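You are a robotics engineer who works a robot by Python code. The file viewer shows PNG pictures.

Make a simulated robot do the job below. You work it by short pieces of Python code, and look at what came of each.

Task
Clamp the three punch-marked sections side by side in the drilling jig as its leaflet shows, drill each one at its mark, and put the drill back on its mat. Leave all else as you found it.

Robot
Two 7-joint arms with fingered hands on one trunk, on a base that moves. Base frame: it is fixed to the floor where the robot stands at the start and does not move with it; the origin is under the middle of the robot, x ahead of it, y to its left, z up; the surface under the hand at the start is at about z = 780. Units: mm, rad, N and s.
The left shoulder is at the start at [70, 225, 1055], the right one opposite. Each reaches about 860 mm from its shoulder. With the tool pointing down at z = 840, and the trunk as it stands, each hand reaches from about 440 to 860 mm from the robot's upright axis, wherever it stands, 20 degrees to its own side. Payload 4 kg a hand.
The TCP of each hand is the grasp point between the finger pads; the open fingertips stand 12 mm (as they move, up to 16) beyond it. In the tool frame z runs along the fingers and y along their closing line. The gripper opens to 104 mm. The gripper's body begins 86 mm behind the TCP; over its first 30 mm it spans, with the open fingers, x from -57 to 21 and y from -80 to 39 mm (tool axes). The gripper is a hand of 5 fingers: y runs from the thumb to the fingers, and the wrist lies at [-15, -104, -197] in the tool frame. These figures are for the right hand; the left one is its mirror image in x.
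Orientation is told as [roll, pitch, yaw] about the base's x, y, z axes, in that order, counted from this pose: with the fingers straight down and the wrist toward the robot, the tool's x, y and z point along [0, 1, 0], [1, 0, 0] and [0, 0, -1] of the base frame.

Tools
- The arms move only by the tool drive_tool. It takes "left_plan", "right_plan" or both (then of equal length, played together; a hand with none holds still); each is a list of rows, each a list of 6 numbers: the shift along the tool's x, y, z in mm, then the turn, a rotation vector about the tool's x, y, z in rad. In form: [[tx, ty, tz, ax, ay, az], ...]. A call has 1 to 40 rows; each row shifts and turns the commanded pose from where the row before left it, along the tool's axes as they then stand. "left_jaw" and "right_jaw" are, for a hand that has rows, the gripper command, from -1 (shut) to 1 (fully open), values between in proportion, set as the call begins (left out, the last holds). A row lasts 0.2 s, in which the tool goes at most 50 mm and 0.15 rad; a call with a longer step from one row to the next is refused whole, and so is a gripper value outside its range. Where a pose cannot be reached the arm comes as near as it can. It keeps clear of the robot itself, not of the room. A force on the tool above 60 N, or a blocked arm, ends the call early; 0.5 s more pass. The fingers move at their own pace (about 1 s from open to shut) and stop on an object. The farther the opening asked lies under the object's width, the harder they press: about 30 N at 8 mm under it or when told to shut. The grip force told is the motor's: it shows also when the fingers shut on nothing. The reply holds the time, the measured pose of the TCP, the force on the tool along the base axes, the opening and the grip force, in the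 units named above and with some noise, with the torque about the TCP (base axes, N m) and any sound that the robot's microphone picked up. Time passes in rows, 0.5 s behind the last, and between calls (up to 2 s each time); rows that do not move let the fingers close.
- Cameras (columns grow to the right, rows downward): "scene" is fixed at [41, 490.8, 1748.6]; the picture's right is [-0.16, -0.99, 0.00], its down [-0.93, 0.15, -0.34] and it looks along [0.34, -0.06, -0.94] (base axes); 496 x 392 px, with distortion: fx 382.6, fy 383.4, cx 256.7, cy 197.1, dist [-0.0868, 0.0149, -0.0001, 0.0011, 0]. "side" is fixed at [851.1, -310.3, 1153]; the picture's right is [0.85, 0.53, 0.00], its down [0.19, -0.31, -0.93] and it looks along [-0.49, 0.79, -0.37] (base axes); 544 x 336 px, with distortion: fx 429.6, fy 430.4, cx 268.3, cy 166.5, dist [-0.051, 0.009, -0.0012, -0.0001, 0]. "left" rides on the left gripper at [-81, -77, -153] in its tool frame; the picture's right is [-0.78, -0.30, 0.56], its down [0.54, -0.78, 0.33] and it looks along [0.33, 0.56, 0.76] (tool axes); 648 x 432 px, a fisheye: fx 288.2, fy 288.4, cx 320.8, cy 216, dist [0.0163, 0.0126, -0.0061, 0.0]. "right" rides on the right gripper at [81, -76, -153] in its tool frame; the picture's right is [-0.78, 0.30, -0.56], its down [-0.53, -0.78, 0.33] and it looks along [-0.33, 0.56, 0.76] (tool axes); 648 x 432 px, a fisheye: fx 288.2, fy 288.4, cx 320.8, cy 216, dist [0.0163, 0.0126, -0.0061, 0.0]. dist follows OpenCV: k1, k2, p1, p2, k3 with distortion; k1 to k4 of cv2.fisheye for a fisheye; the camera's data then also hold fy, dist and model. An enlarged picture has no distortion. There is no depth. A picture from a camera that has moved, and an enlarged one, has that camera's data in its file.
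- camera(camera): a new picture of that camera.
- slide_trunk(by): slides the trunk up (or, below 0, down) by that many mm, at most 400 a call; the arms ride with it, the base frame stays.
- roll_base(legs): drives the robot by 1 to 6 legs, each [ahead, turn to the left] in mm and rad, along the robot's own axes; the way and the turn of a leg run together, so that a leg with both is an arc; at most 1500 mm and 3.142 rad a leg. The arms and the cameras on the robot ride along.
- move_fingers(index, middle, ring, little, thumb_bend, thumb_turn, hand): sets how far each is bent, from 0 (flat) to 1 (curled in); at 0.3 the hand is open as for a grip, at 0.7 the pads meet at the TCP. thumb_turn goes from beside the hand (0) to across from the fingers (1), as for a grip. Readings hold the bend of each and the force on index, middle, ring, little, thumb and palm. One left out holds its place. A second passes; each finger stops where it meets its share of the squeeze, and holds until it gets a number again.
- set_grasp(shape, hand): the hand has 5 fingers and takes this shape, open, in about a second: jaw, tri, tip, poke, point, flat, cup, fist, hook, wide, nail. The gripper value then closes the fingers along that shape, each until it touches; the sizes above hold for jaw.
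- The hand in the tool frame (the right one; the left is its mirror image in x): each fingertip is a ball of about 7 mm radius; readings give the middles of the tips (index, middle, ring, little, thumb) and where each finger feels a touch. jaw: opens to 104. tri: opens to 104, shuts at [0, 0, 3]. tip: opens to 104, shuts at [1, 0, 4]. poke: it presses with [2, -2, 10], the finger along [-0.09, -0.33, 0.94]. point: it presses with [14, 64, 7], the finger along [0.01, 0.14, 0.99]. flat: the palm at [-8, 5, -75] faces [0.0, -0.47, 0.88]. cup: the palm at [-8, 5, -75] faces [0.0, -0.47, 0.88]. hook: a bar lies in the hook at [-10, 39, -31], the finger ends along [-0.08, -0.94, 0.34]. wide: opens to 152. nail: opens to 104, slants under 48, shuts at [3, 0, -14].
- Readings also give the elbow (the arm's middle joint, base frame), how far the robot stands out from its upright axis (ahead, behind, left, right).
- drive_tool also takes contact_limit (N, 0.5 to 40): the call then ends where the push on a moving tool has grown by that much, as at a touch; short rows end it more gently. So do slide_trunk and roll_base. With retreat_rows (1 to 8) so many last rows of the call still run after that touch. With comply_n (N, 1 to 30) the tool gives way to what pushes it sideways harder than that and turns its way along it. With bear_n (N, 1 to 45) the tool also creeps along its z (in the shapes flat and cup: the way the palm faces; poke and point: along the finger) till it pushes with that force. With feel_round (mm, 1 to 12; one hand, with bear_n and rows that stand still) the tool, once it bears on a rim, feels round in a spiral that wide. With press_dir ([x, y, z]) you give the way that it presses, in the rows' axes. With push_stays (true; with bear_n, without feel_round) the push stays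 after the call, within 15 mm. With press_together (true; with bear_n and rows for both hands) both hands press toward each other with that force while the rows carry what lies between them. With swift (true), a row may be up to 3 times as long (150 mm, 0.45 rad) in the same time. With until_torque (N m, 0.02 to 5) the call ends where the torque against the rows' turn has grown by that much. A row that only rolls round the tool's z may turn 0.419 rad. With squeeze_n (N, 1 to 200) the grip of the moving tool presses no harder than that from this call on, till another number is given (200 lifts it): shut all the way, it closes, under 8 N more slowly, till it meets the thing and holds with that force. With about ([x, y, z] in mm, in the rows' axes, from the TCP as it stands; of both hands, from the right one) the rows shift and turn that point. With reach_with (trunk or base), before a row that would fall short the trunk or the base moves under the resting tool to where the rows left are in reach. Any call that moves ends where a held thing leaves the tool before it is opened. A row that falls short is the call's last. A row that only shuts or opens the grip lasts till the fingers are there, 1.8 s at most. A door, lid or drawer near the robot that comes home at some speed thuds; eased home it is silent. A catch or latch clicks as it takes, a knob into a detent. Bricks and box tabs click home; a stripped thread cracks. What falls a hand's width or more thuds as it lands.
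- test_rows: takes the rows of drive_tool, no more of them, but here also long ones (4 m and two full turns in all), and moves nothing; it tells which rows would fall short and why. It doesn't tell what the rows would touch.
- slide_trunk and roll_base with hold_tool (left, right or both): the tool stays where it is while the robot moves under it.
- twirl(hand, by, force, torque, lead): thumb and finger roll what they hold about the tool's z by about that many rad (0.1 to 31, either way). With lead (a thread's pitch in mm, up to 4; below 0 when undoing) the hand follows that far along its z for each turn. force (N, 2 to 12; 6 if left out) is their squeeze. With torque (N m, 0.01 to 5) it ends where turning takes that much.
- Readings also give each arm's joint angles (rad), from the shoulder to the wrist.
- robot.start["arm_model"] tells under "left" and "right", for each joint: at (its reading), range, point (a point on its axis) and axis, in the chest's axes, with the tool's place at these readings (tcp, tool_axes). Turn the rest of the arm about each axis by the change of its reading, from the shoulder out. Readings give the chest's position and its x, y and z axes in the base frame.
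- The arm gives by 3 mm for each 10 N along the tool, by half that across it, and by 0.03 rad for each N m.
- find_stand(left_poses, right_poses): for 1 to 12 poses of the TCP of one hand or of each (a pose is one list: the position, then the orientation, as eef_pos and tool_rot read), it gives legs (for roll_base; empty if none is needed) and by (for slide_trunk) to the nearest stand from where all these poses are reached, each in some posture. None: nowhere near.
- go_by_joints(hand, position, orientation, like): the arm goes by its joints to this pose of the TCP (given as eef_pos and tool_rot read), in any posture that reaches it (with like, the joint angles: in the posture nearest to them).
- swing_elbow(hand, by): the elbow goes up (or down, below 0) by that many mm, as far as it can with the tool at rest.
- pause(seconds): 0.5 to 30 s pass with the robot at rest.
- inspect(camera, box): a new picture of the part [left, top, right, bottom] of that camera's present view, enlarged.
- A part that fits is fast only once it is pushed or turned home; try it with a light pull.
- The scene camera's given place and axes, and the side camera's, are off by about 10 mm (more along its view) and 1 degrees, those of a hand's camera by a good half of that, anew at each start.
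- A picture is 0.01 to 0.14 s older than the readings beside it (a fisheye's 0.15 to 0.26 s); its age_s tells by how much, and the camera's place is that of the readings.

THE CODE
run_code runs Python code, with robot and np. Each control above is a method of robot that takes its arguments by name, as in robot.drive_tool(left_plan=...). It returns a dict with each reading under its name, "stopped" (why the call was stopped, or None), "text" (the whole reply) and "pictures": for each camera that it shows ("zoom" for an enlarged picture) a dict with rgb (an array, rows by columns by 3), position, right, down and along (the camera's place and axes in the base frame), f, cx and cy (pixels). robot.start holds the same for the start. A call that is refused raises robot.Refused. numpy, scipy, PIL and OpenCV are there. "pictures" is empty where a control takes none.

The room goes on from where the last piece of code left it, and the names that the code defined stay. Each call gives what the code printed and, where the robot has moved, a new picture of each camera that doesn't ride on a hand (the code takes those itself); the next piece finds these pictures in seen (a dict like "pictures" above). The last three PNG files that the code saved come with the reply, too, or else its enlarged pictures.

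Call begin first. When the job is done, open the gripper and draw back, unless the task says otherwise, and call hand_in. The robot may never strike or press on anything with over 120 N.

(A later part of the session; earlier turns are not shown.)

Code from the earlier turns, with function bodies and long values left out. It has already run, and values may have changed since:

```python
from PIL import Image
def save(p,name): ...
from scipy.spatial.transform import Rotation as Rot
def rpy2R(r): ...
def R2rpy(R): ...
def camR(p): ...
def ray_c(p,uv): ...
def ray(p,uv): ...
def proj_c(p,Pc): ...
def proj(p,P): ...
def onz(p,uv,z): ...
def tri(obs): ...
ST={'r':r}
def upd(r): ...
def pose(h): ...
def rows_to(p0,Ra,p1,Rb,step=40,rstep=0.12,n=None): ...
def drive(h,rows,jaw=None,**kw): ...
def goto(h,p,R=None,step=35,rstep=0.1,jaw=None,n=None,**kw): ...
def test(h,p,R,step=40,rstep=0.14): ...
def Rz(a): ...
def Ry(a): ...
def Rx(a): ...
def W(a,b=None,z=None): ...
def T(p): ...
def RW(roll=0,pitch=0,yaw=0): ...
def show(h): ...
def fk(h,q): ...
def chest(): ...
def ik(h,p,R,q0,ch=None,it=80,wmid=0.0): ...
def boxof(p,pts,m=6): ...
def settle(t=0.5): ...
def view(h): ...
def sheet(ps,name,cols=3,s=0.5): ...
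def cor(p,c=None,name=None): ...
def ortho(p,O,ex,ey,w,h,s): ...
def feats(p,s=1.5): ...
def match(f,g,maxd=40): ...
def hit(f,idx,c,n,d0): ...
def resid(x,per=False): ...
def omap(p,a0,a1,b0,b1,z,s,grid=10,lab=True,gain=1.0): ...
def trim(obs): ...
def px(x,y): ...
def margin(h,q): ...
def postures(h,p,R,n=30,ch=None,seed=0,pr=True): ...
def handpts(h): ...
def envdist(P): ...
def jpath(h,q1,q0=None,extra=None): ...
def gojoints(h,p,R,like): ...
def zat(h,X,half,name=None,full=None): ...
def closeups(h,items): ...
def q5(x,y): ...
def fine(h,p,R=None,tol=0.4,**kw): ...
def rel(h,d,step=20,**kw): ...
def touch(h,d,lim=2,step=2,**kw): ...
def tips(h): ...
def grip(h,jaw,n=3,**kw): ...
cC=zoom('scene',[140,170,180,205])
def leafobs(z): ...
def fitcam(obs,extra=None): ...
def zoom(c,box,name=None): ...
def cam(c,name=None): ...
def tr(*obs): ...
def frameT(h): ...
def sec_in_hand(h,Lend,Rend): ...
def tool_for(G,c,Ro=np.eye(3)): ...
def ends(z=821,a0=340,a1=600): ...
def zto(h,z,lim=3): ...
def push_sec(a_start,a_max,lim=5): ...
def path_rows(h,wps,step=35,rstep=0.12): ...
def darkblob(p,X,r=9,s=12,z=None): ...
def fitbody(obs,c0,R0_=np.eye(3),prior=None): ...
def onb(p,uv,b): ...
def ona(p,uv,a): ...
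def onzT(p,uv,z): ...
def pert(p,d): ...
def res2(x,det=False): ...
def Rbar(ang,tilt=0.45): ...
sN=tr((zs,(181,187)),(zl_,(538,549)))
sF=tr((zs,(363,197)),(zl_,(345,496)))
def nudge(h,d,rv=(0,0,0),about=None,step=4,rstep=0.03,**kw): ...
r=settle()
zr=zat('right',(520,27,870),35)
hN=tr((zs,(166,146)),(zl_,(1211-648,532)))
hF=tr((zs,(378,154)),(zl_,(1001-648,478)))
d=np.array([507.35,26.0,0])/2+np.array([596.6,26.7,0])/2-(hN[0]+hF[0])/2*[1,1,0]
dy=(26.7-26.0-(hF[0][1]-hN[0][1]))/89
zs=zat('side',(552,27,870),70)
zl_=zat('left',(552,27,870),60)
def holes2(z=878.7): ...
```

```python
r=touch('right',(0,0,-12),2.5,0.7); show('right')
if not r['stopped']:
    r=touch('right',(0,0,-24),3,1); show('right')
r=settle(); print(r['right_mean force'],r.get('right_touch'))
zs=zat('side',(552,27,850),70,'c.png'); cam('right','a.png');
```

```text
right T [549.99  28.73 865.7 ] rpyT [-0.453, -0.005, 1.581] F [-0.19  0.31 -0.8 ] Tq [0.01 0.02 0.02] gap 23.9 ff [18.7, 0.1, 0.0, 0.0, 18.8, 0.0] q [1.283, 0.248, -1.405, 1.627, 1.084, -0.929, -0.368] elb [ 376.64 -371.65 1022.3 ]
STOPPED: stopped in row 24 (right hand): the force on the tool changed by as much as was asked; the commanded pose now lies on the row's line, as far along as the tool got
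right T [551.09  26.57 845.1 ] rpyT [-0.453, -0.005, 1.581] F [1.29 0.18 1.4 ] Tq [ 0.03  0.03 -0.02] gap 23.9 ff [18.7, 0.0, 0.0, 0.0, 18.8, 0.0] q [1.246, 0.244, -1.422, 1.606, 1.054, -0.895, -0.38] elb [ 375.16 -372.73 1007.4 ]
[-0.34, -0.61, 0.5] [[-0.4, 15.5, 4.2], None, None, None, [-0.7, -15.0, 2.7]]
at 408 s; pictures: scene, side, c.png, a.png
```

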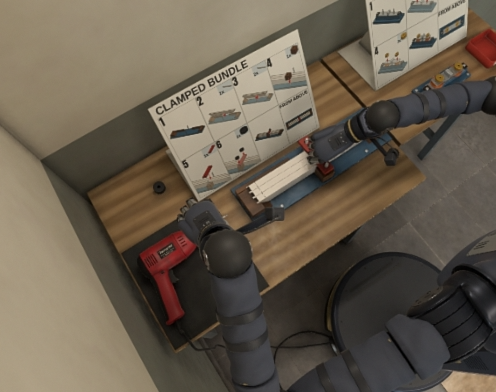

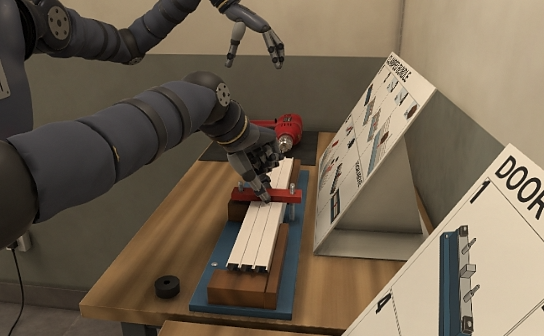

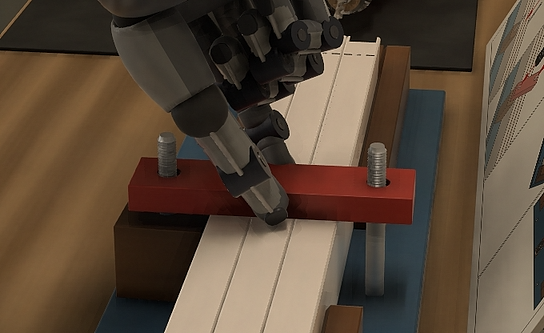

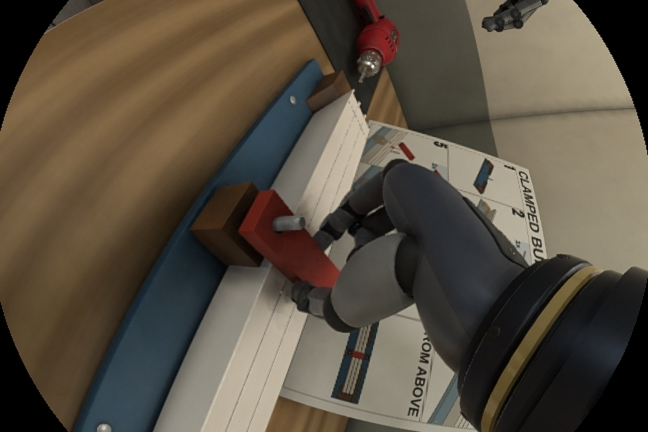

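```python
r=grip('right',-0.15,5); show('right')
r=rel('right',(0,0,60),6,contact_limit=3)
goto('right',W(500,-120,940),RW(0,0,0.8),step=20)
upd(robot.slide_trunk(by=110,hold_tool='both'))
goto('right',W(444,-182,870),RW(0,0,0.5),step=20); settle(); show('right')
f=cam('right','a.png'); zn=zat('right',(443,-182,795),26,None,f); zs1=zat('side',(443,-182,792),24); zs2=zat('side',(596,26,850),24)
sheet([zs1,zs2],'b.png',2,1)
Image.fromarray(omap(zn,420,466,-205,-159,800.5,14,5,gain=2.0)).save('c.png')
```

```text
right T [551.18  26.76 845.1 ] rpyT [-0.453, -0.005, 1.581] F [0.49 1.31 1.1 ] Tq [-0.06 -0.04  0.01] gap 47.5 ff [0.2, 0.1, 0.1, 0.1, 0.9, 0.1] q [1.248, 0.244, -1.422, 1.604, 1.054, -0.895, -0.38] elb [ 374.65 -368.54 1009.8 ]
  err 2.4 0.007
right T [ 444.17 -183.38  871.4 ] rpyT [0.001, -0.002, 0.506] F [-0.39 -0.37  0.8 ] Tq [ 0.01  0.03 -0.02] gap 44.4 ff [0.1, 0.0, 0.0, 0.1, 0.1, 0.0] q [0.864, 0.827, -1.318, 2.175, 0.565, -1.127, 0.834] elb [ 243.85 -537.43 1070.2 ]
at 419 s; pictures: scene, side, a.png, b.png, c.png
```

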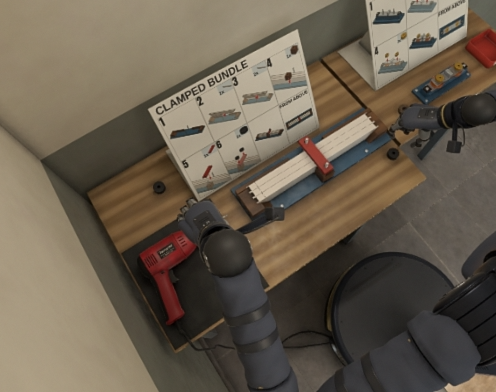

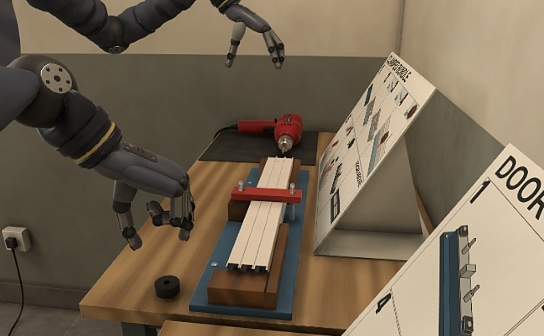

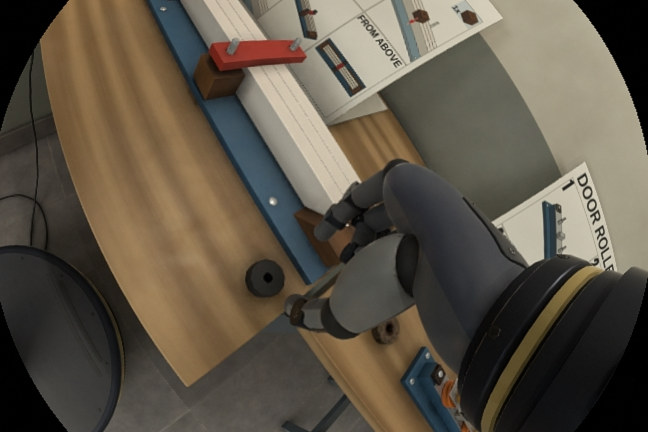

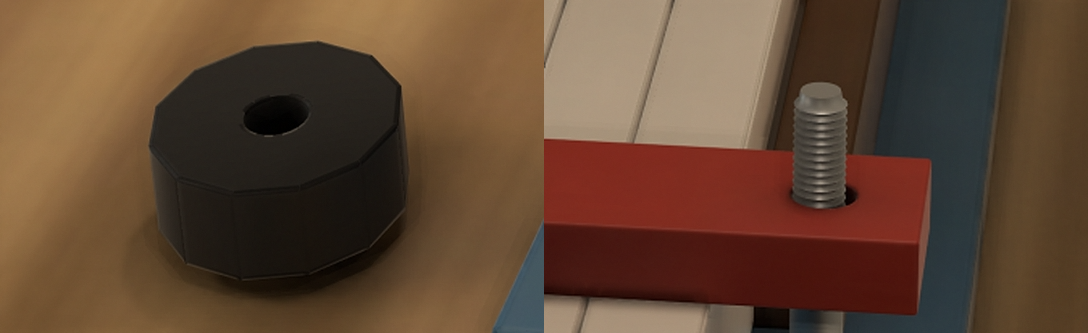

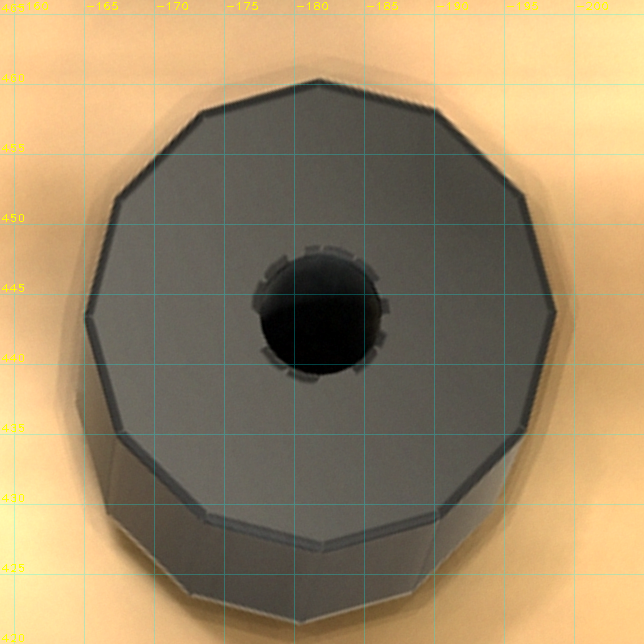

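```python
grip('right',-0.02)
goto('right',W(443.5,-181.8,825),RW(0,0,0.785),step=10); show('right'); print(tips('right')[[0,4]])
m=tips('right')[[0,4]].mean(0)
r=touch('right',np.array([443.5,-181.8,793.8])-m,3,3); show('right'); print(tips('right')[[0,4]])
if not r['stopped']:
    r=grip('right',-1,6,squeeze_n=10); show('right'); print(np.array(r['right_fingertips'])[[0,4]],r.get('right_touch'))
    r=rel('right',(0,0,15),3); r=settle(); print(r['right_mean force'],np.array(r['right_fingertips'])[[0,4]])
zs=zat('side',(443,-182,810),40,'c.png'); cam('right','a.png');
```

```text
right T [ 443.24 -181.08  823.5 ] rpyT [-0.002, 0.003, 0.776] F [-0.2  -0.68 -0.6 ] Tq [0.01 0.03 0.  ] gap 49.7 ff [0.1, 0.1, 0.1, 0.1, 0.0, 0.1] q [0.873, 0.841, -1.424, 2.032, 0.688, -0.853, 0.511] elb [ 237.74 -536.84 1074.1 ]
[[ 466.15 -158.19  819.8 ]
 [ 418.98 -204.77  820.4 ]]
right T [ 444.11 -181.59  798.  ] rpyT [-0.004, 0.003, 0.783] F [0.26 0.32 0.9 ] Tq [ 0.02 -0.01  0.02] gap 49.7 ff [0.0, 0.0, 0.0, 0.1, 0.0, 0.0] q [0.834, 0.824, -1.436, 1.969, 0.658, -0.798, 0.489] elb [ 237.2  -531.53 1062.6 ]
[[ 466.87 -158.54  794.3 ]
 [ 420.01 -205.45  794.9 ]]
right T [ 444.15 -181.5   797.7 ] rpyT [-0.004, 0.003, 0.783] F [0.37 0.82 0.1 ] Tq [0.01 0.02 0.  ] gap 26.6 ff [10.0, 0.0, 0.0, 0.1, 9.9, 0.1] q [0.833, 0.822, -1.436, 1.969, 0.658, -0.796, 0.489] elb [ 237.2  -531.53 1062.6 ]
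[[ -0.1  19.5   4.1]
 [ -0.1 -23.1   3.6]] [[-0.1, 14.7, 4.9], None, None, None, [0.4, -17.5, 3.2]]
[0.21, 0.39, -0.12] [[ -0.1  19.5   4.1]
 [ -0.1 -23.1   3.6]]
at 428 s; pictures: scene, side, c.png, a.png
```

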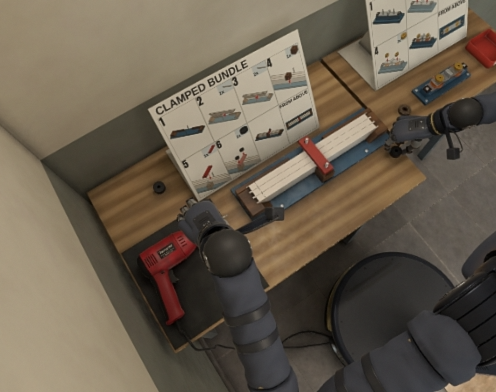

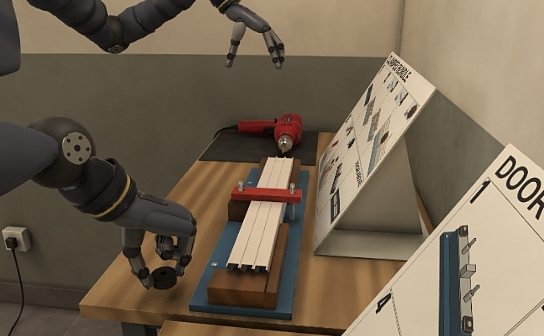

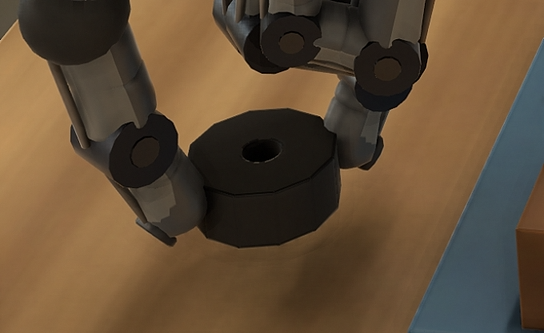

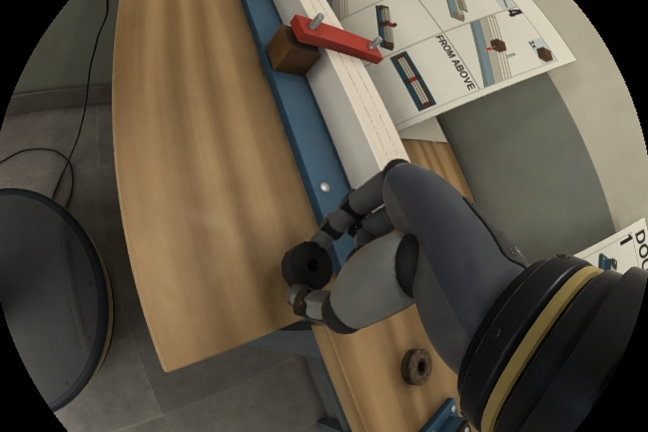

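```python
rel('right',(0,0,85),15)
Rn=RW(0,0,0.785)
goto('right',W(596.4,26.3,905)-Rn@np.array([0,-1.5,0]),Rn,step=20)
goto('right',W(596.4,26.3,888)-Rn@np.array([0,-1.5,0]),Rn,step=4); r=settle(); show('right'); print(np.array(r['right_fingertips'])[[0,4]])
zs=zat('side',(596,26,875),35); zr=zat('right',(596,26,880),35); zl_=zat('left',(596,26,875),30)
sheet([zr,zl_],'b.png',2,1); save(zs,'c.png')
```

```text
err 3.8 0.004
right T [596.09  27.11 888.9 ] rpyT [0.002, -0.003, 0.782] F [-0.27  0.12  0.3 ] Tq [ 0.    0.01 -0.01] gap 25.5 ff [10.1, 0.0, 0.0, 0.1, 10.1, 0.0] q [1.164, 0.105, -1.386, 1.271, 0.925, -0.962, 0.372] elb [ 371.56 -325.78 1095.8 ]
[[ -0.1  19.5   4.1]
 [ -0.1 -23.1   3.6]]
at 434 s; pictures: scene, side, b.png, c.png
```

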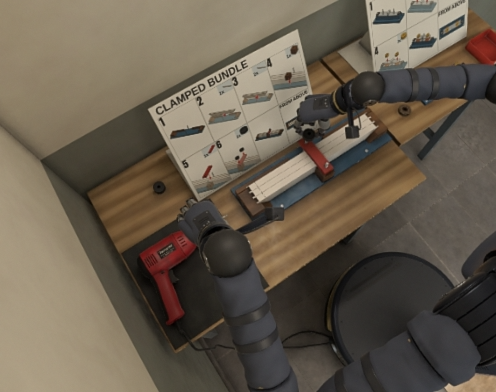

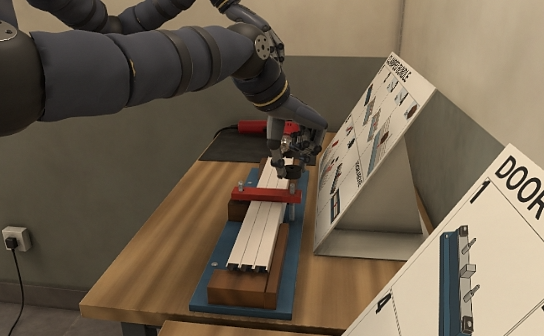

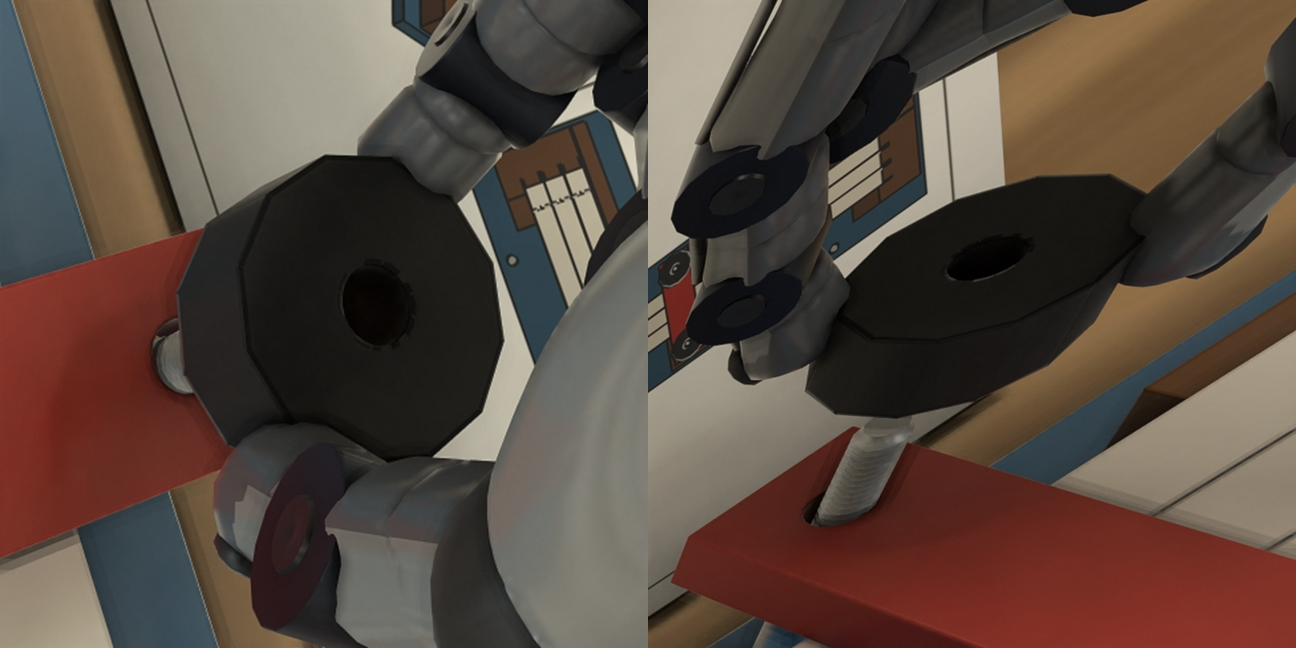

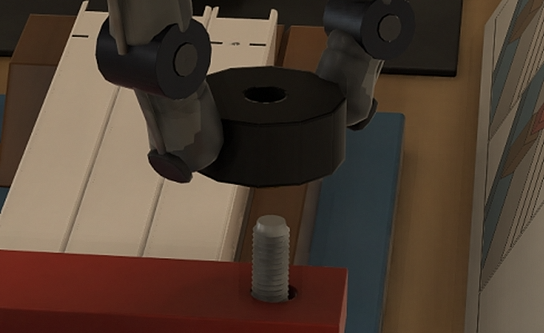

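```python
hn=tr((zs,(265,95)),(zl_,(990-648,257))); st=tr((zs,(271,220)),(zl_,(889-648,423))); print(hn,st, tr((zs,(265,95)),(zr,(378,305))))
d=(st[0]-hn[0])*[1,1,0]; print(d)
nudge('right',d+[0,0,-4],step=1); settle(); show('right')
zs=zat('side',(596,26,875),35); zl_=zat('left',(596,26,875),30)
zz=hn[0][2]-4
def nuthole(ps,X):
    X,e=trim([(p,darkblob(p,X,r=7.5)[0]) for p in ps]); print('nut hole',X,e); return X
nuthole((zs,zl_),(st[0][0],st[0][1],zz));
```

```text
(array([594.79,  24.74, 891.57]), [0.0, 0.0]) (array([596.37,  26.39, 862.31]), [0.1, 0.1]) (array([594.6 ,  24.85, 891.38]), [0.2, 0.2])
[ 1.58  1.64 -0.  ]
right T [595.26  27.93 885.2 ] rpyT [0.002, -0.003, 0.782] F [-0.66  0.96  0.1 ] Tq [0.03 0.01 0.01] gap 25.5 ff [10.1, 0.1, 0.0, 0.0, 10.1, 0.0] q [1.157, 0.098, -1.388, 1.257, 0.92, -0.953, 0.368] elb [ 371.73 -321.79 1090.5 ]
nut hole [595.28  26.75 887.32] [0.1, 0.1]
at 436 s; pictures: scene, side, 616_zoom.png, 618_zoom.png
```

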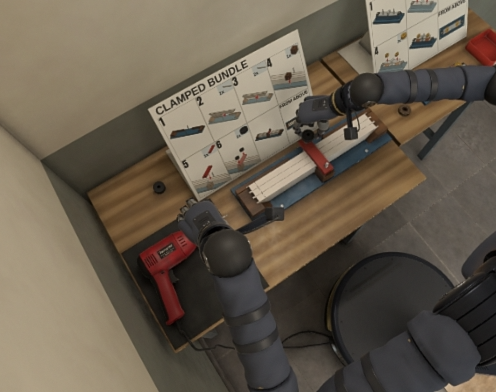

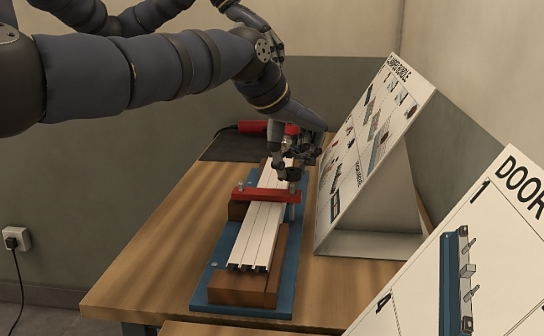

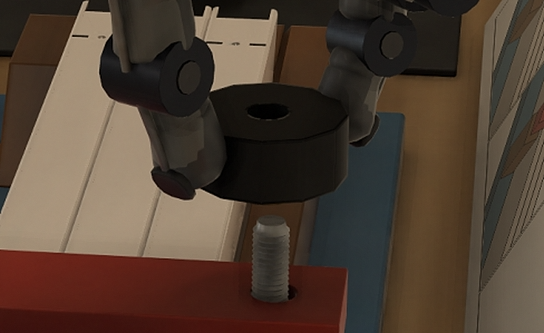

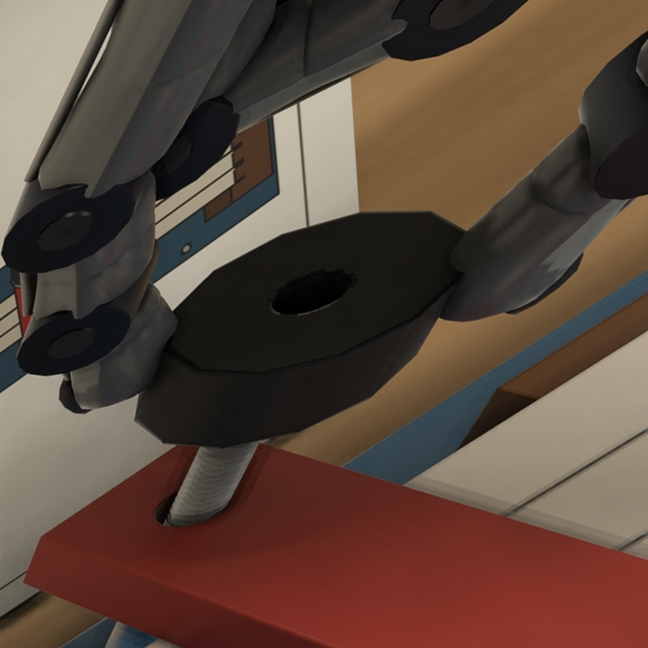

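```python
nudge('right',(1.0,-0.3,-3),step=1)
r=touch('right',(0,0,-10),3,0.5); show('right'); r=settle(); print(r['right_mean force'])
zs=zat('side',(596,26,870),35); zl_=zat('left',(596,26,870),30)
nuthole((zs,zl_),(596.4,26.4,frameT('right')[0][2]+2.4));
```

```text
right T [596.72  28.47 872.  ] rpyT [0.002, -0.003, 0.783] F [-0.61 -0.6  -0.2 ] Tq [ 0.03 -0.01  0.02] gap 25.4 ff [10.1, 0.1, 0.0, 0.0, 10.1, 0.0] q [1.138, 0.089, -1.395, 1.23, 0.909, -0.93, 0.358] elb [ 366.81 -319.09 1087.7 ]
[-0.04, -0.05, -0.28]
nut hole [596.16  27.3  874.33] [0.2, 0.2]
at 442 s; pictures: scene, side, 624_zoom.png, 626_zoom.png
```

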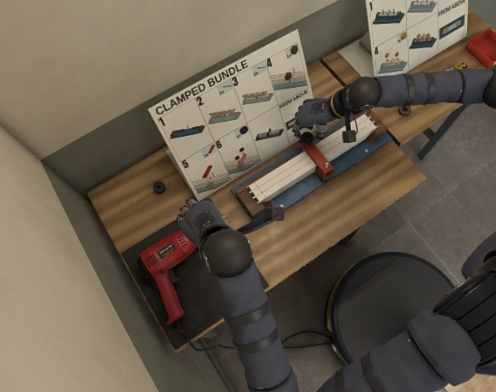

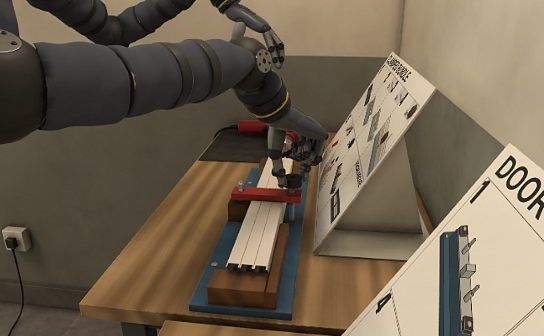

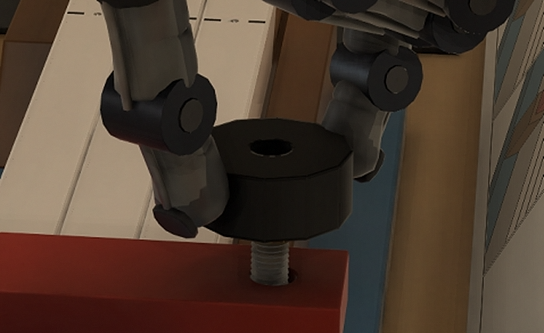

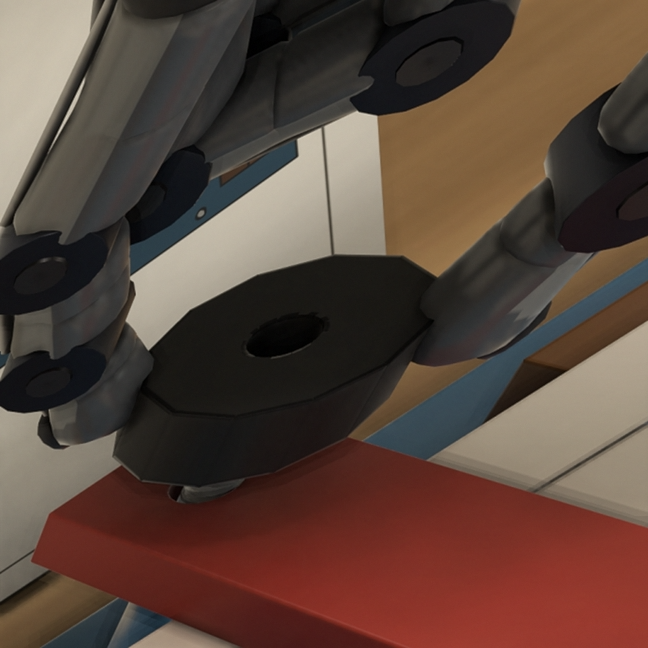

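```python
r=touch('right',(0,-0.5,-10),2.5,0.5); show('right'); r=settle(); print(r['right_mean force'])
zs=zat('side',(596,26,865),35); zl_=zat('left',(596,26,865),30)
nuthole((zs,zl_),(596.4,26.4,frameT('right')[0][2]+2.4));
```

```text
STOPPED: stopped in row 18 (right hand): the force on the tool changed by as much as was asked; the commanded pose now lies on the row's line, as far along as the tool got
right T [597.05  27.99 865.2 ] rpyT [0.002, -0.003, 0.782] F [ 1.44 -0.22  1.1 ] Tq [-0.02 -0.    0.  ] gap 25.4 ff [10.5, 0.0, 0.0, 0.1, 10.4, 0.0] q [1.126, 0.087, -1.396, 1.218, 0.902, -0.916, 0.353] elb [ 365.68 -318.69 1081.4 ]
[0.47, -0.06, 1.27]
nut hole [596.42  25.91 867.35] [0.3, 0.3]
at 447 s; pictures: scene, side, 631_zoom.png, 633_zoom.png
```

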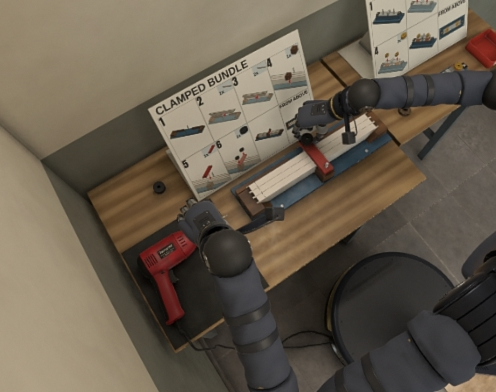

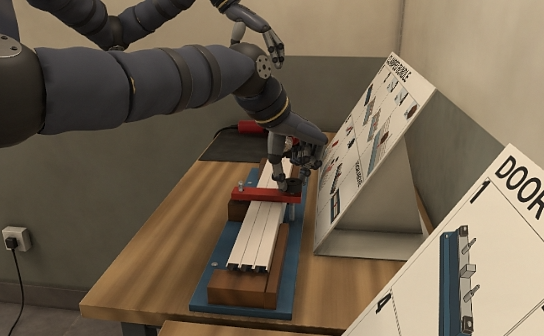

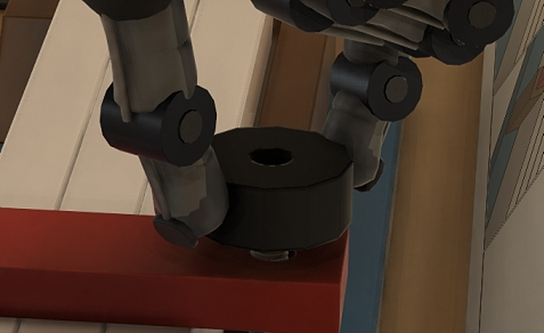

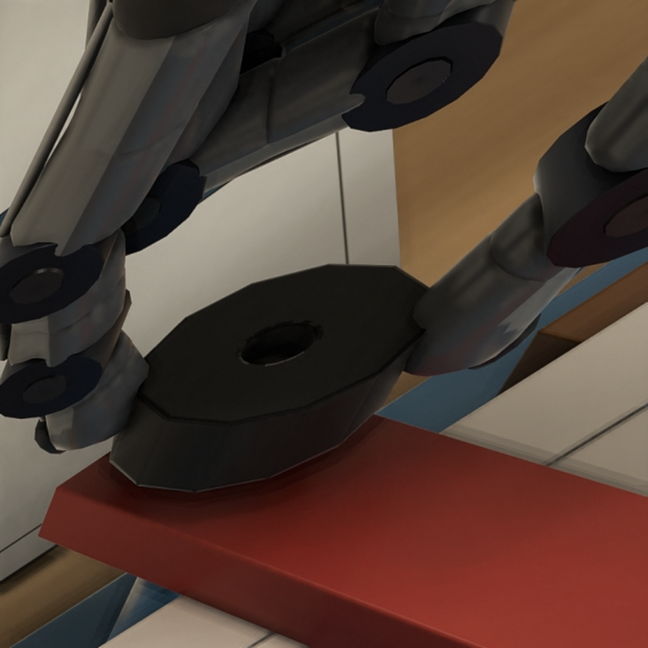

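```python
r=upd(robot.twirl(hand='right',by=6.3,force=6,torque=0.08,lead=1.25)); show('right')
print({k:v for k,v in r.items() if k not in ST.get('keys',robot.start) and k!='text'})
zs=zat('side',(596,26,865),35); zl_=zat('left',(596,26,865),30)
nuthole((zs,zl_),(596.4,26.4,866));
```

```text
right T [597.02  27.45 863.1 ] rpyT [0.002, -0.003, 0.782] F [-0.05 -1.08 -0.2 ] Tq [0. 0. 0.] gap 30.0 ff [0.0, 0.0, 0.0, 0.0, 0.0, 0.0] q [1.124, 0.087, -1.398, 1.216, 0.902, -0.915, 0.353] elb [ 365.68 -318.69 1081.4 ]
{'fingers rolled': 6.301, 'strokes': 10}
nut hole [596.62  25.5  865.87] [0.4, 0.4]
at 467 s; pictures: scene, side, 637_zoom.png, 639_zoom.png
```

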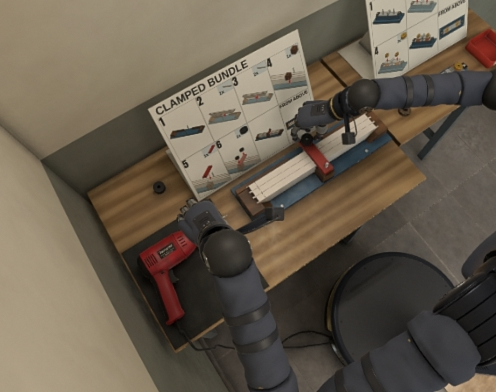

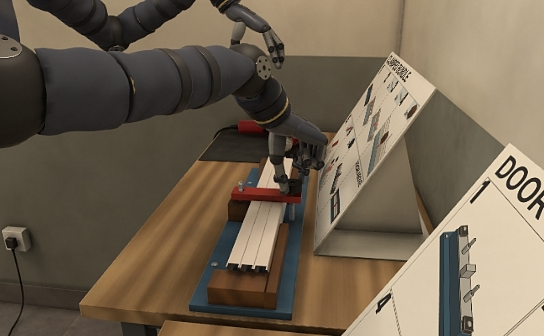

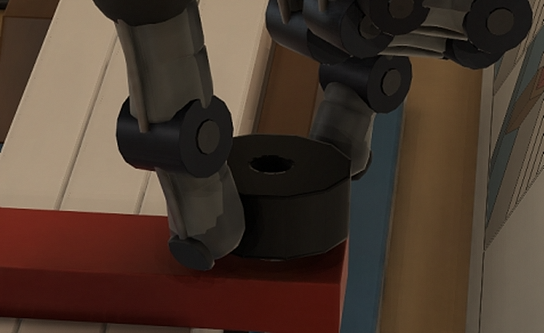

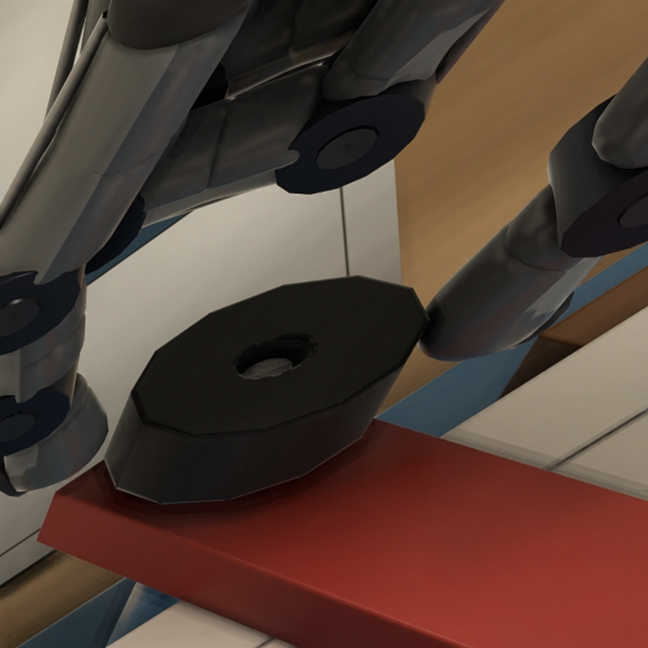

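```python
r=upd(robot.twirl(hand='right',by=4.0,force=6,torque=0.05,lead=1.25)); show('right'); print(r['fingers rolled'],r['strokes'])
zs=zat('side',(596,26,860),35); zl_=zat('left',(596,26,865),30)
nuthole((zs,zl_),(596.4,26.4,865))
grip('right',0.0,3); rel('right',(0,0,50),8)
goto('right',W(520,-130,940),RW(0,0,0.785),step=25)
save(zs,'a.png'); zat('side',(552,26,850),70,'b.png');
```

```text
right T [596.38  27.74 863.  ] rpyT [0.002, -0.003, 0.782] F [-1.01 -0.53 -0.4 ] Tq [-0.01  0.    0.02] gap 33.4 ff [0.0, 0.0, 0.0, 0.0, 0.0, 0.1] q [1.122, 0.087, -1.398, 1.218, 0.899, -0.913, 0.353] elb [ 366.35 -317.45 1082.2 ]
4.014 7
nut hole [596.59  25.31 865.14] [0.4, 0.4]
at 489 s; pictures: scene, side, a.png, b.png
```

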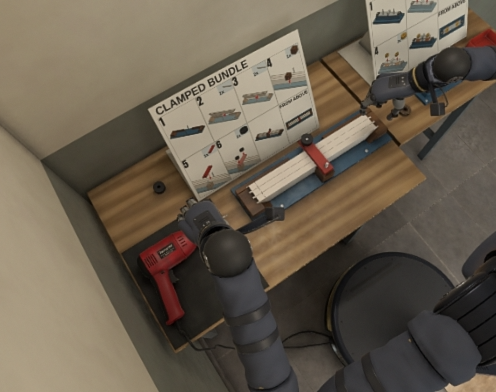

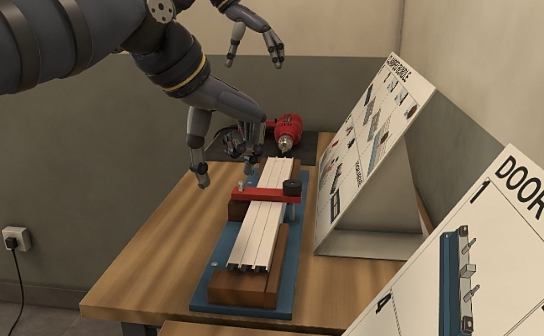

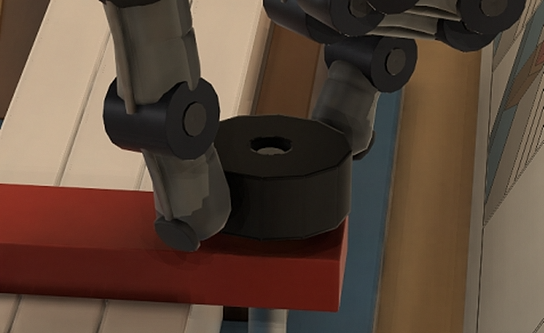

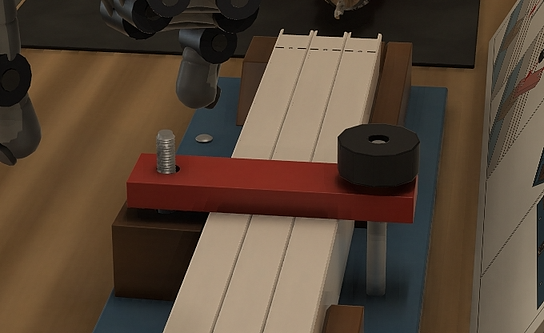

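```python
upd(robot.slide_trunk(by=-130,hold_tool='both')); print(ST['r']['chest position'])
upd(robot.set_grasp(shape='tip',hand='left')); grip('left',0.0)
print(test('left',W(640,470,930),RW(0,0,0)).split('\n')[0])
goto('left',W(640,470,930),RW(0,0,0),step=25); settle(); show('left')
f=cam('left','a.png'); zn=zat('left',(730,428,797),28,None,f); zc=zat('scene',(730,428,797),40)
sheet([omap(zn,705,755,403,453,800.5,12,5,gain=2.0),omap(cC,705,755,403,453,800.5,12,5,gain=2.0)],'c.png',2,1)
```

```text
[34.3, -61.2, 1091.3]
every row is in reach
left T [639.04 470.3  930.6 ] rpyT [0.003, 0.005, -0.002] F [ 0.32 -0.26 -0.5 ] Tq [-0.04 -0.01  0.01] gap 50.5 ff [0.0, 0.0, 0.1, 0.0, 0.1, 0.0] q [-0.871, 2.059, 0.536, 1.145, 2.121, -0.723, -0.166] elb [ 235.46  432.55 1185.  ]
at 497 s; pictures: scene, side, a.png, c.png
```

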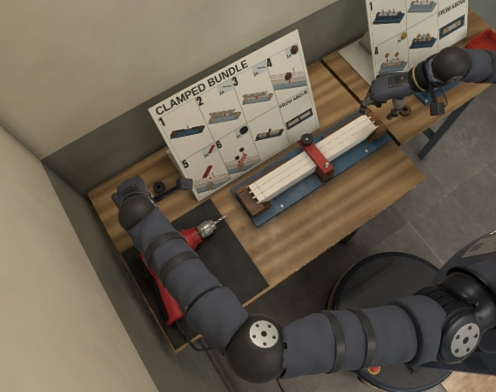

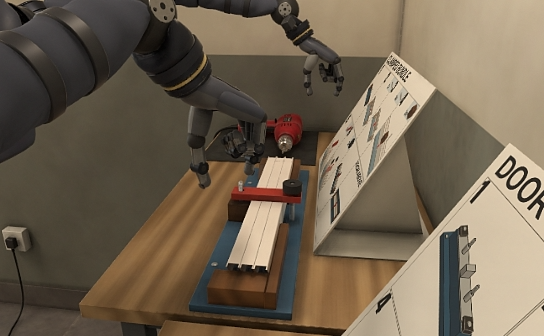

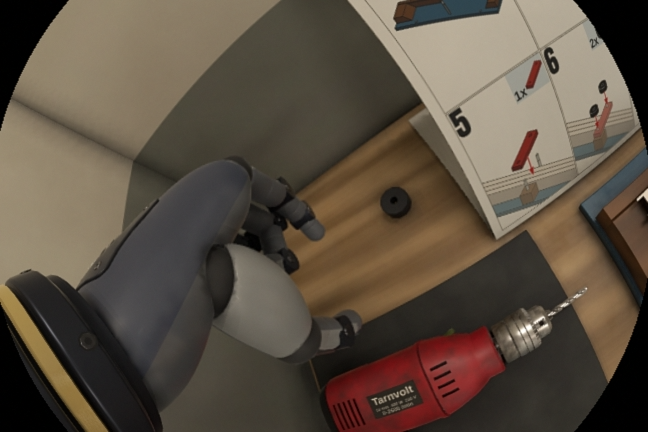

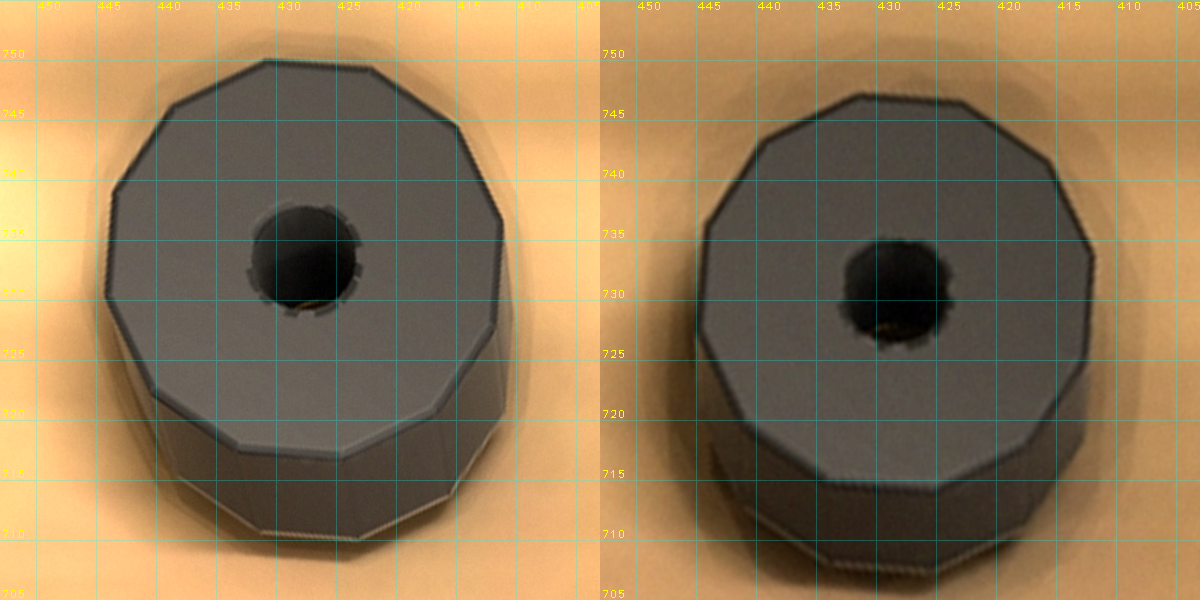

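```python
DR=[f]
DR.append(zat('left',(555,470,812),110,'a.png',f))
rows=path_rows('left',[(W(733.5,427.6,850),RW(0,0,-0.08)),(W(733.5,427.6,797),RW(0,0,-0.08))]); print(robot.test_rows(left_plan=rows)['text'])
```

```text
left hand would fall short: row 3, 4, 5, 6 (row 3: joint 1, 5 at its end (1 is at the shoulder); short by 5.0 mm and 0.0 rad; another posture of the arm reaches the last pose; with reach_with the robot looks for a place from which the rows are in reach)
left fingertips at the last pose, as now bent (base frame): [[522.0, 706.0, 794.0], [484.0, 702.0, 845.0], [475.0, 716.0, 853.0], [470.0, 727.0, 859.0], [459.0, 683.0, 794.0]]
at 497 s; pictures: scene, side, a.png
```

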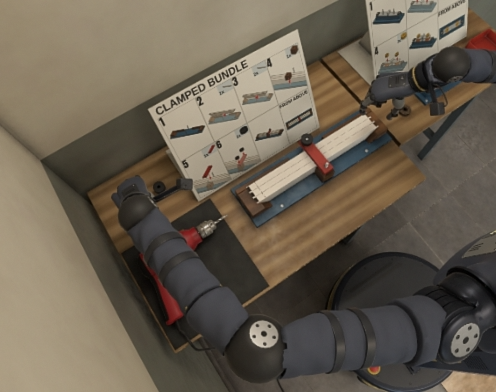

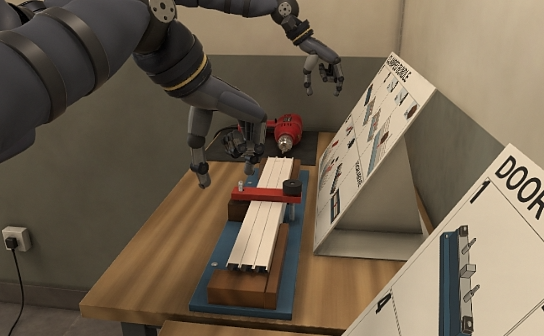

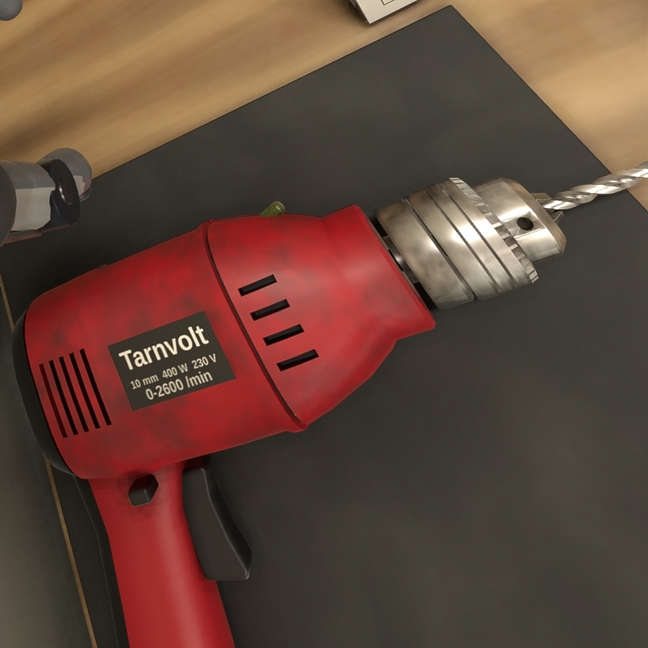

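```python
o=postures('left',W(733.5,427.6,797),RW(0,0,-0.08),n=40)
print()
o2=postures('left',W(640,440,940),RW(0,0,-0.08),n=40)
for q,m,e in o2: print(q,jpath('left',q))
```

```text
[ 1.15  0.66 -0.5   0.5   1.01 -1.02 -0.49] 0.46 elbow [341.39 337.77 997.92]
[ 1.48  0.31  1.9   0.5  -1.23 -0.96 -1.07] 0.46 elbow [ 395.82  257.68 1057.39]
[ 1.44  0.77 -1.77  0.5   2.06 -0.76 -0.48] 0.46 elbow [ 340.9   357.54 1055.98]
[ 1.12  0.61 -0.25  0.5  -2.34  1.07  2.61] 0.39 elbow [345.92 326.89 989.82]
[ 1.5   0.76 -1.96  0.5  -0.89  0.72  2.63] 0.37 elbow [ 343.69  355.38 1065.  ]
[1.56 0.35 2.21 0.5  1.6  0.88 2.05] 0.36 elbow [ 394.1   266.57 1075.05]

[ 1.55  1.21 -1.38  1.2   1.55 -1.08 -0.07] 0.93 elbow [ 230.15  448.74 1092.14]
[ 1.03  1.05 -0.49  1.2   1.16 -1.36 -0.14] 0.65 elbow [ 252.85  426.71 1017.54]
[ 1.99  1.19 -2.05  1.2   1.8  -0.91 -0.09] 0.52 elbow [ 227.    446.25 1140.24]
[ 1.92  0.11  1.93  1.2  -1.39 -1.19 -1.43] 0.51 elbow [ 395.56  193.07 1195.42]
[2.05 0.17 2.14 1.2  1.54 1.04 1.7 ] 0.43 elbow [ 378.23  213.16 1230.15]
[-0.85  2.07  0.56  1.2   2.12 -0.74 -0.18] 0.3 elbow [ 232.5   431.14 1188.61]
[-0.73  2.27  0.13  1.2  -0.5   0.58  2.69] 0.3 elbow [ 250.84  397.21 1237.94]
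[ 0.93  0.82 -0.04  1.2  -2.32  1.57  2.87] 0.13 elbow [286.09 385.09 971.9 ]
[-0.75  2.53 -0.26  1.2  -2.81 -0.56 -0.96] 0.04 elbow [ 287.4   338.81 1273.61]
[ 2.26  1.09 -2.53  1.19 -1.06  0.76  2.96] 0.04 elbow [ 232.13  433.27 1182.9 ]
[2.26 0.37 2.53 1.2  1.03 0.74 1.81] 0.04 elbow [ 333.35  272.15 1272.84]
[ 1.55  1.21 -1.38  1.2   1.55 -1.08 -0.07] {'wallL': -84, 'wallB': 127, 'leaf1': 49, 'leaf2': 664, 'table': 0}
[ 1.03  1.05 -0.49  1.2   1.16 -1.36 -0.14] {'wallL': -70, 'wallB': 127, 'leaf1': 49, 'leaf2': 664, 'table': 0}
[ 1.99  1.19 -2.05  1.2   1.8  -0.91 -0.09] {'wallL': -94, 'wallB': 127, 'leaf1': 49, 'leaf2': 664, 'table': 0}
[ 1.92  0.11  1.93  1.2  -1.39 -1.19 -1.43] {'wallL': -340, 'wallB': 127, 'leaf1': 49, 'leaf2': 589, 'table': 0}
[2.05 0.17 2.14 1.2  1.54 1.04 1.7 ] {'wallL': -345, 'wallB': 106, 'leaf1': 49, 'leaf2': 628, 'table': 0}
[-0.85  2.07  0.56  1.2   2.12 -0.74 -0.18] {'wallL': 69, 'wallB': 127, 'leaf1': 49, 'leaf2': 664, 'table': 53}
[-0.73  2.27  0.13  1.2  -0.5   0.58  2.69] {'wallL': 15, 'wallB': 38, 'leaf1': 27, 'leaf2': 660, 'table': 53}
[ 0.93  0.82 -0.04  1.2  -2.32  1.57  2.87] {'wallL': -111, 'wallB': 119, 'leaf1': 41, 'leaf2': 664, 'table': 41}
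[-0.75  2.53 -0.26  1.2  -2.81 -0.56 -0.96] {'wallL': -54, 'wallB': 21, 'leaf1': 8, 'leaf2': 607, 'table': 35}
[ 2.26  1.09 -2.53  1.19 -1.06  0.76  2.96] {'wallL': -200, 'wallB': 92, 'leaf1': 0, 'leaf2': 645, 'table': 0}
[2.26 0.37 2.53 1.2  1.03 0.74 1.81] {'wallL': -329, 'wallB': 105, 'leaf1': 49, 'leaf2': 664, 'table': 0}
at 497 s; pictures: none, as the robot has not moved
```

```python
print(test('left',W(500,300,990),RW(0,0,0)).split('\n')[0])
goto('left',W(590,420,980),RW(0,0,0),step=25); goto('left',W(500,280,990),RW(0,0,0),step=25); show('left')
o2=postures('left',W(520,280,990),RW(0,0,0),n=40,pr=False)
for q,m,e in o2: print(q,round(m,2),e,jpath('left',q))
```

```text
every row is in reach
  err 3.9 0.012
left T [503.61 278.56 990.6 ] rpyT [0.006, 0.0, 0.01] F [-0.67 -0.02 -0.5 ] Tq [ 0.01 -0.04 -0.03] gap 50.5 ff [0.0, 0.0, 0.1, 0.0, 0.0, 0.0] q [-0.113, 2.025, 0.173, 2.087, 1.534, -0.888, 0.791] elb [ 134.3  446.5 1234.8]
[ 2.3   1.38 -2.06  2.02 -1.76  1.21 -2.43] 0.49 [ 163.26  469.25 1137.61] {'wallL': 71, 'wallB': 202, 'leaf1': 134, 'leaf2': 475, 'table': 84}
[ 2.08  1.39 -1.82  2.02  1.36 -1.26  0.7 ] 0.49 [ 166.64  470.01 1124.78] {'wallL': 71, 'wallB': 251, 'leaf1': 132, 'leaf2': 561, 'table': 72}
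[ 1.12  1.33 -0.73  2.02 -1.89  1.46 -2.5 ] 0.49 [ 186.3   464.93 1064.56] {'wallL': 72, 'wallB': 188, 'leaf1': 134, 'leaf2': 482, 'table': 93}
[ 1.37  1.37 -1.03  2.02  1.29 -1.39  0.67] 0.49 [ 178.69  468.38 1085.65] {'wallL': 72, 'wallB': 251, 'leaf1': 134, 'leaf2': 561, 'table': 92}
[-0.23  2.    0.28  2.02 -1.61  0.9  -2.39] 0.49 [ 147.33  446.65 1226.36] {'wallL': 106, 'wallB': 171, 'leaf1': 132, 'leaf2': 440, 'table': 99}
[-0.62  1.8   0.82  2.02  1.41 -1.15  0.72] 0.49 [ 159.07  467.23 1155.05] {'wallL': 86, 'wallB': 250, 'leaf1': 134, 'leaf2': 545, 'table': 113}
[ 0.87  1.22 -0.41  2.02  1.17 -1.59  0.6 ] 0.41 [ 201.95  453.84 1027.12] {'wallL': 72, 'wallB': 251, 'leaf1': 134, 'leaf2': 561, 'table': 101}
[-0.15  2.28  0.02  2.02  1.73 -0.6   0.73] 0.28 [ 146.22  398.48 1302.21] {'wallL': 108, 'wallB': 251, 'leaf1': 134, 'leaf2': 560, 'table': 112}
[-0.15  2.38 -0.05  2.02 -1.33  0.5  -2.45] 0.19 [ 149.02  377.76 1323.53] {'wallL': 108, 'wallB': 170, 'leaf1': 126, 'leaf2': 474, 'table': 106}
[ 2.43 -0.36  2.21  2.02  1.64  0.96  1.55] 0.04 [ 295.24   41.99 1321.21] {'wallL': -93, 'wallB': 233, 'leaf1': 134, 'leaf2': 542, 'table': 0}
[ 2.69 -0.1   2.53  2.02  1.39  0.57  1.59] 0.04 [ 241.92  125.2  1380.78] {'wallL': -62, 'wallB': 237, 'leaf1': 134, 'leaf2': 546, 'table': 0}
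[ 2.42 -0.36  2.2   2.02 -1.5  -0.96 -1.59] 0.04 [ 295.75   41.33 1320.42] {'wallL': -174, 'wallB': 226, 'leaf1': 127, 'leaf2': 561, 'table': 18}
at 500 s; pictures: scene, side
```

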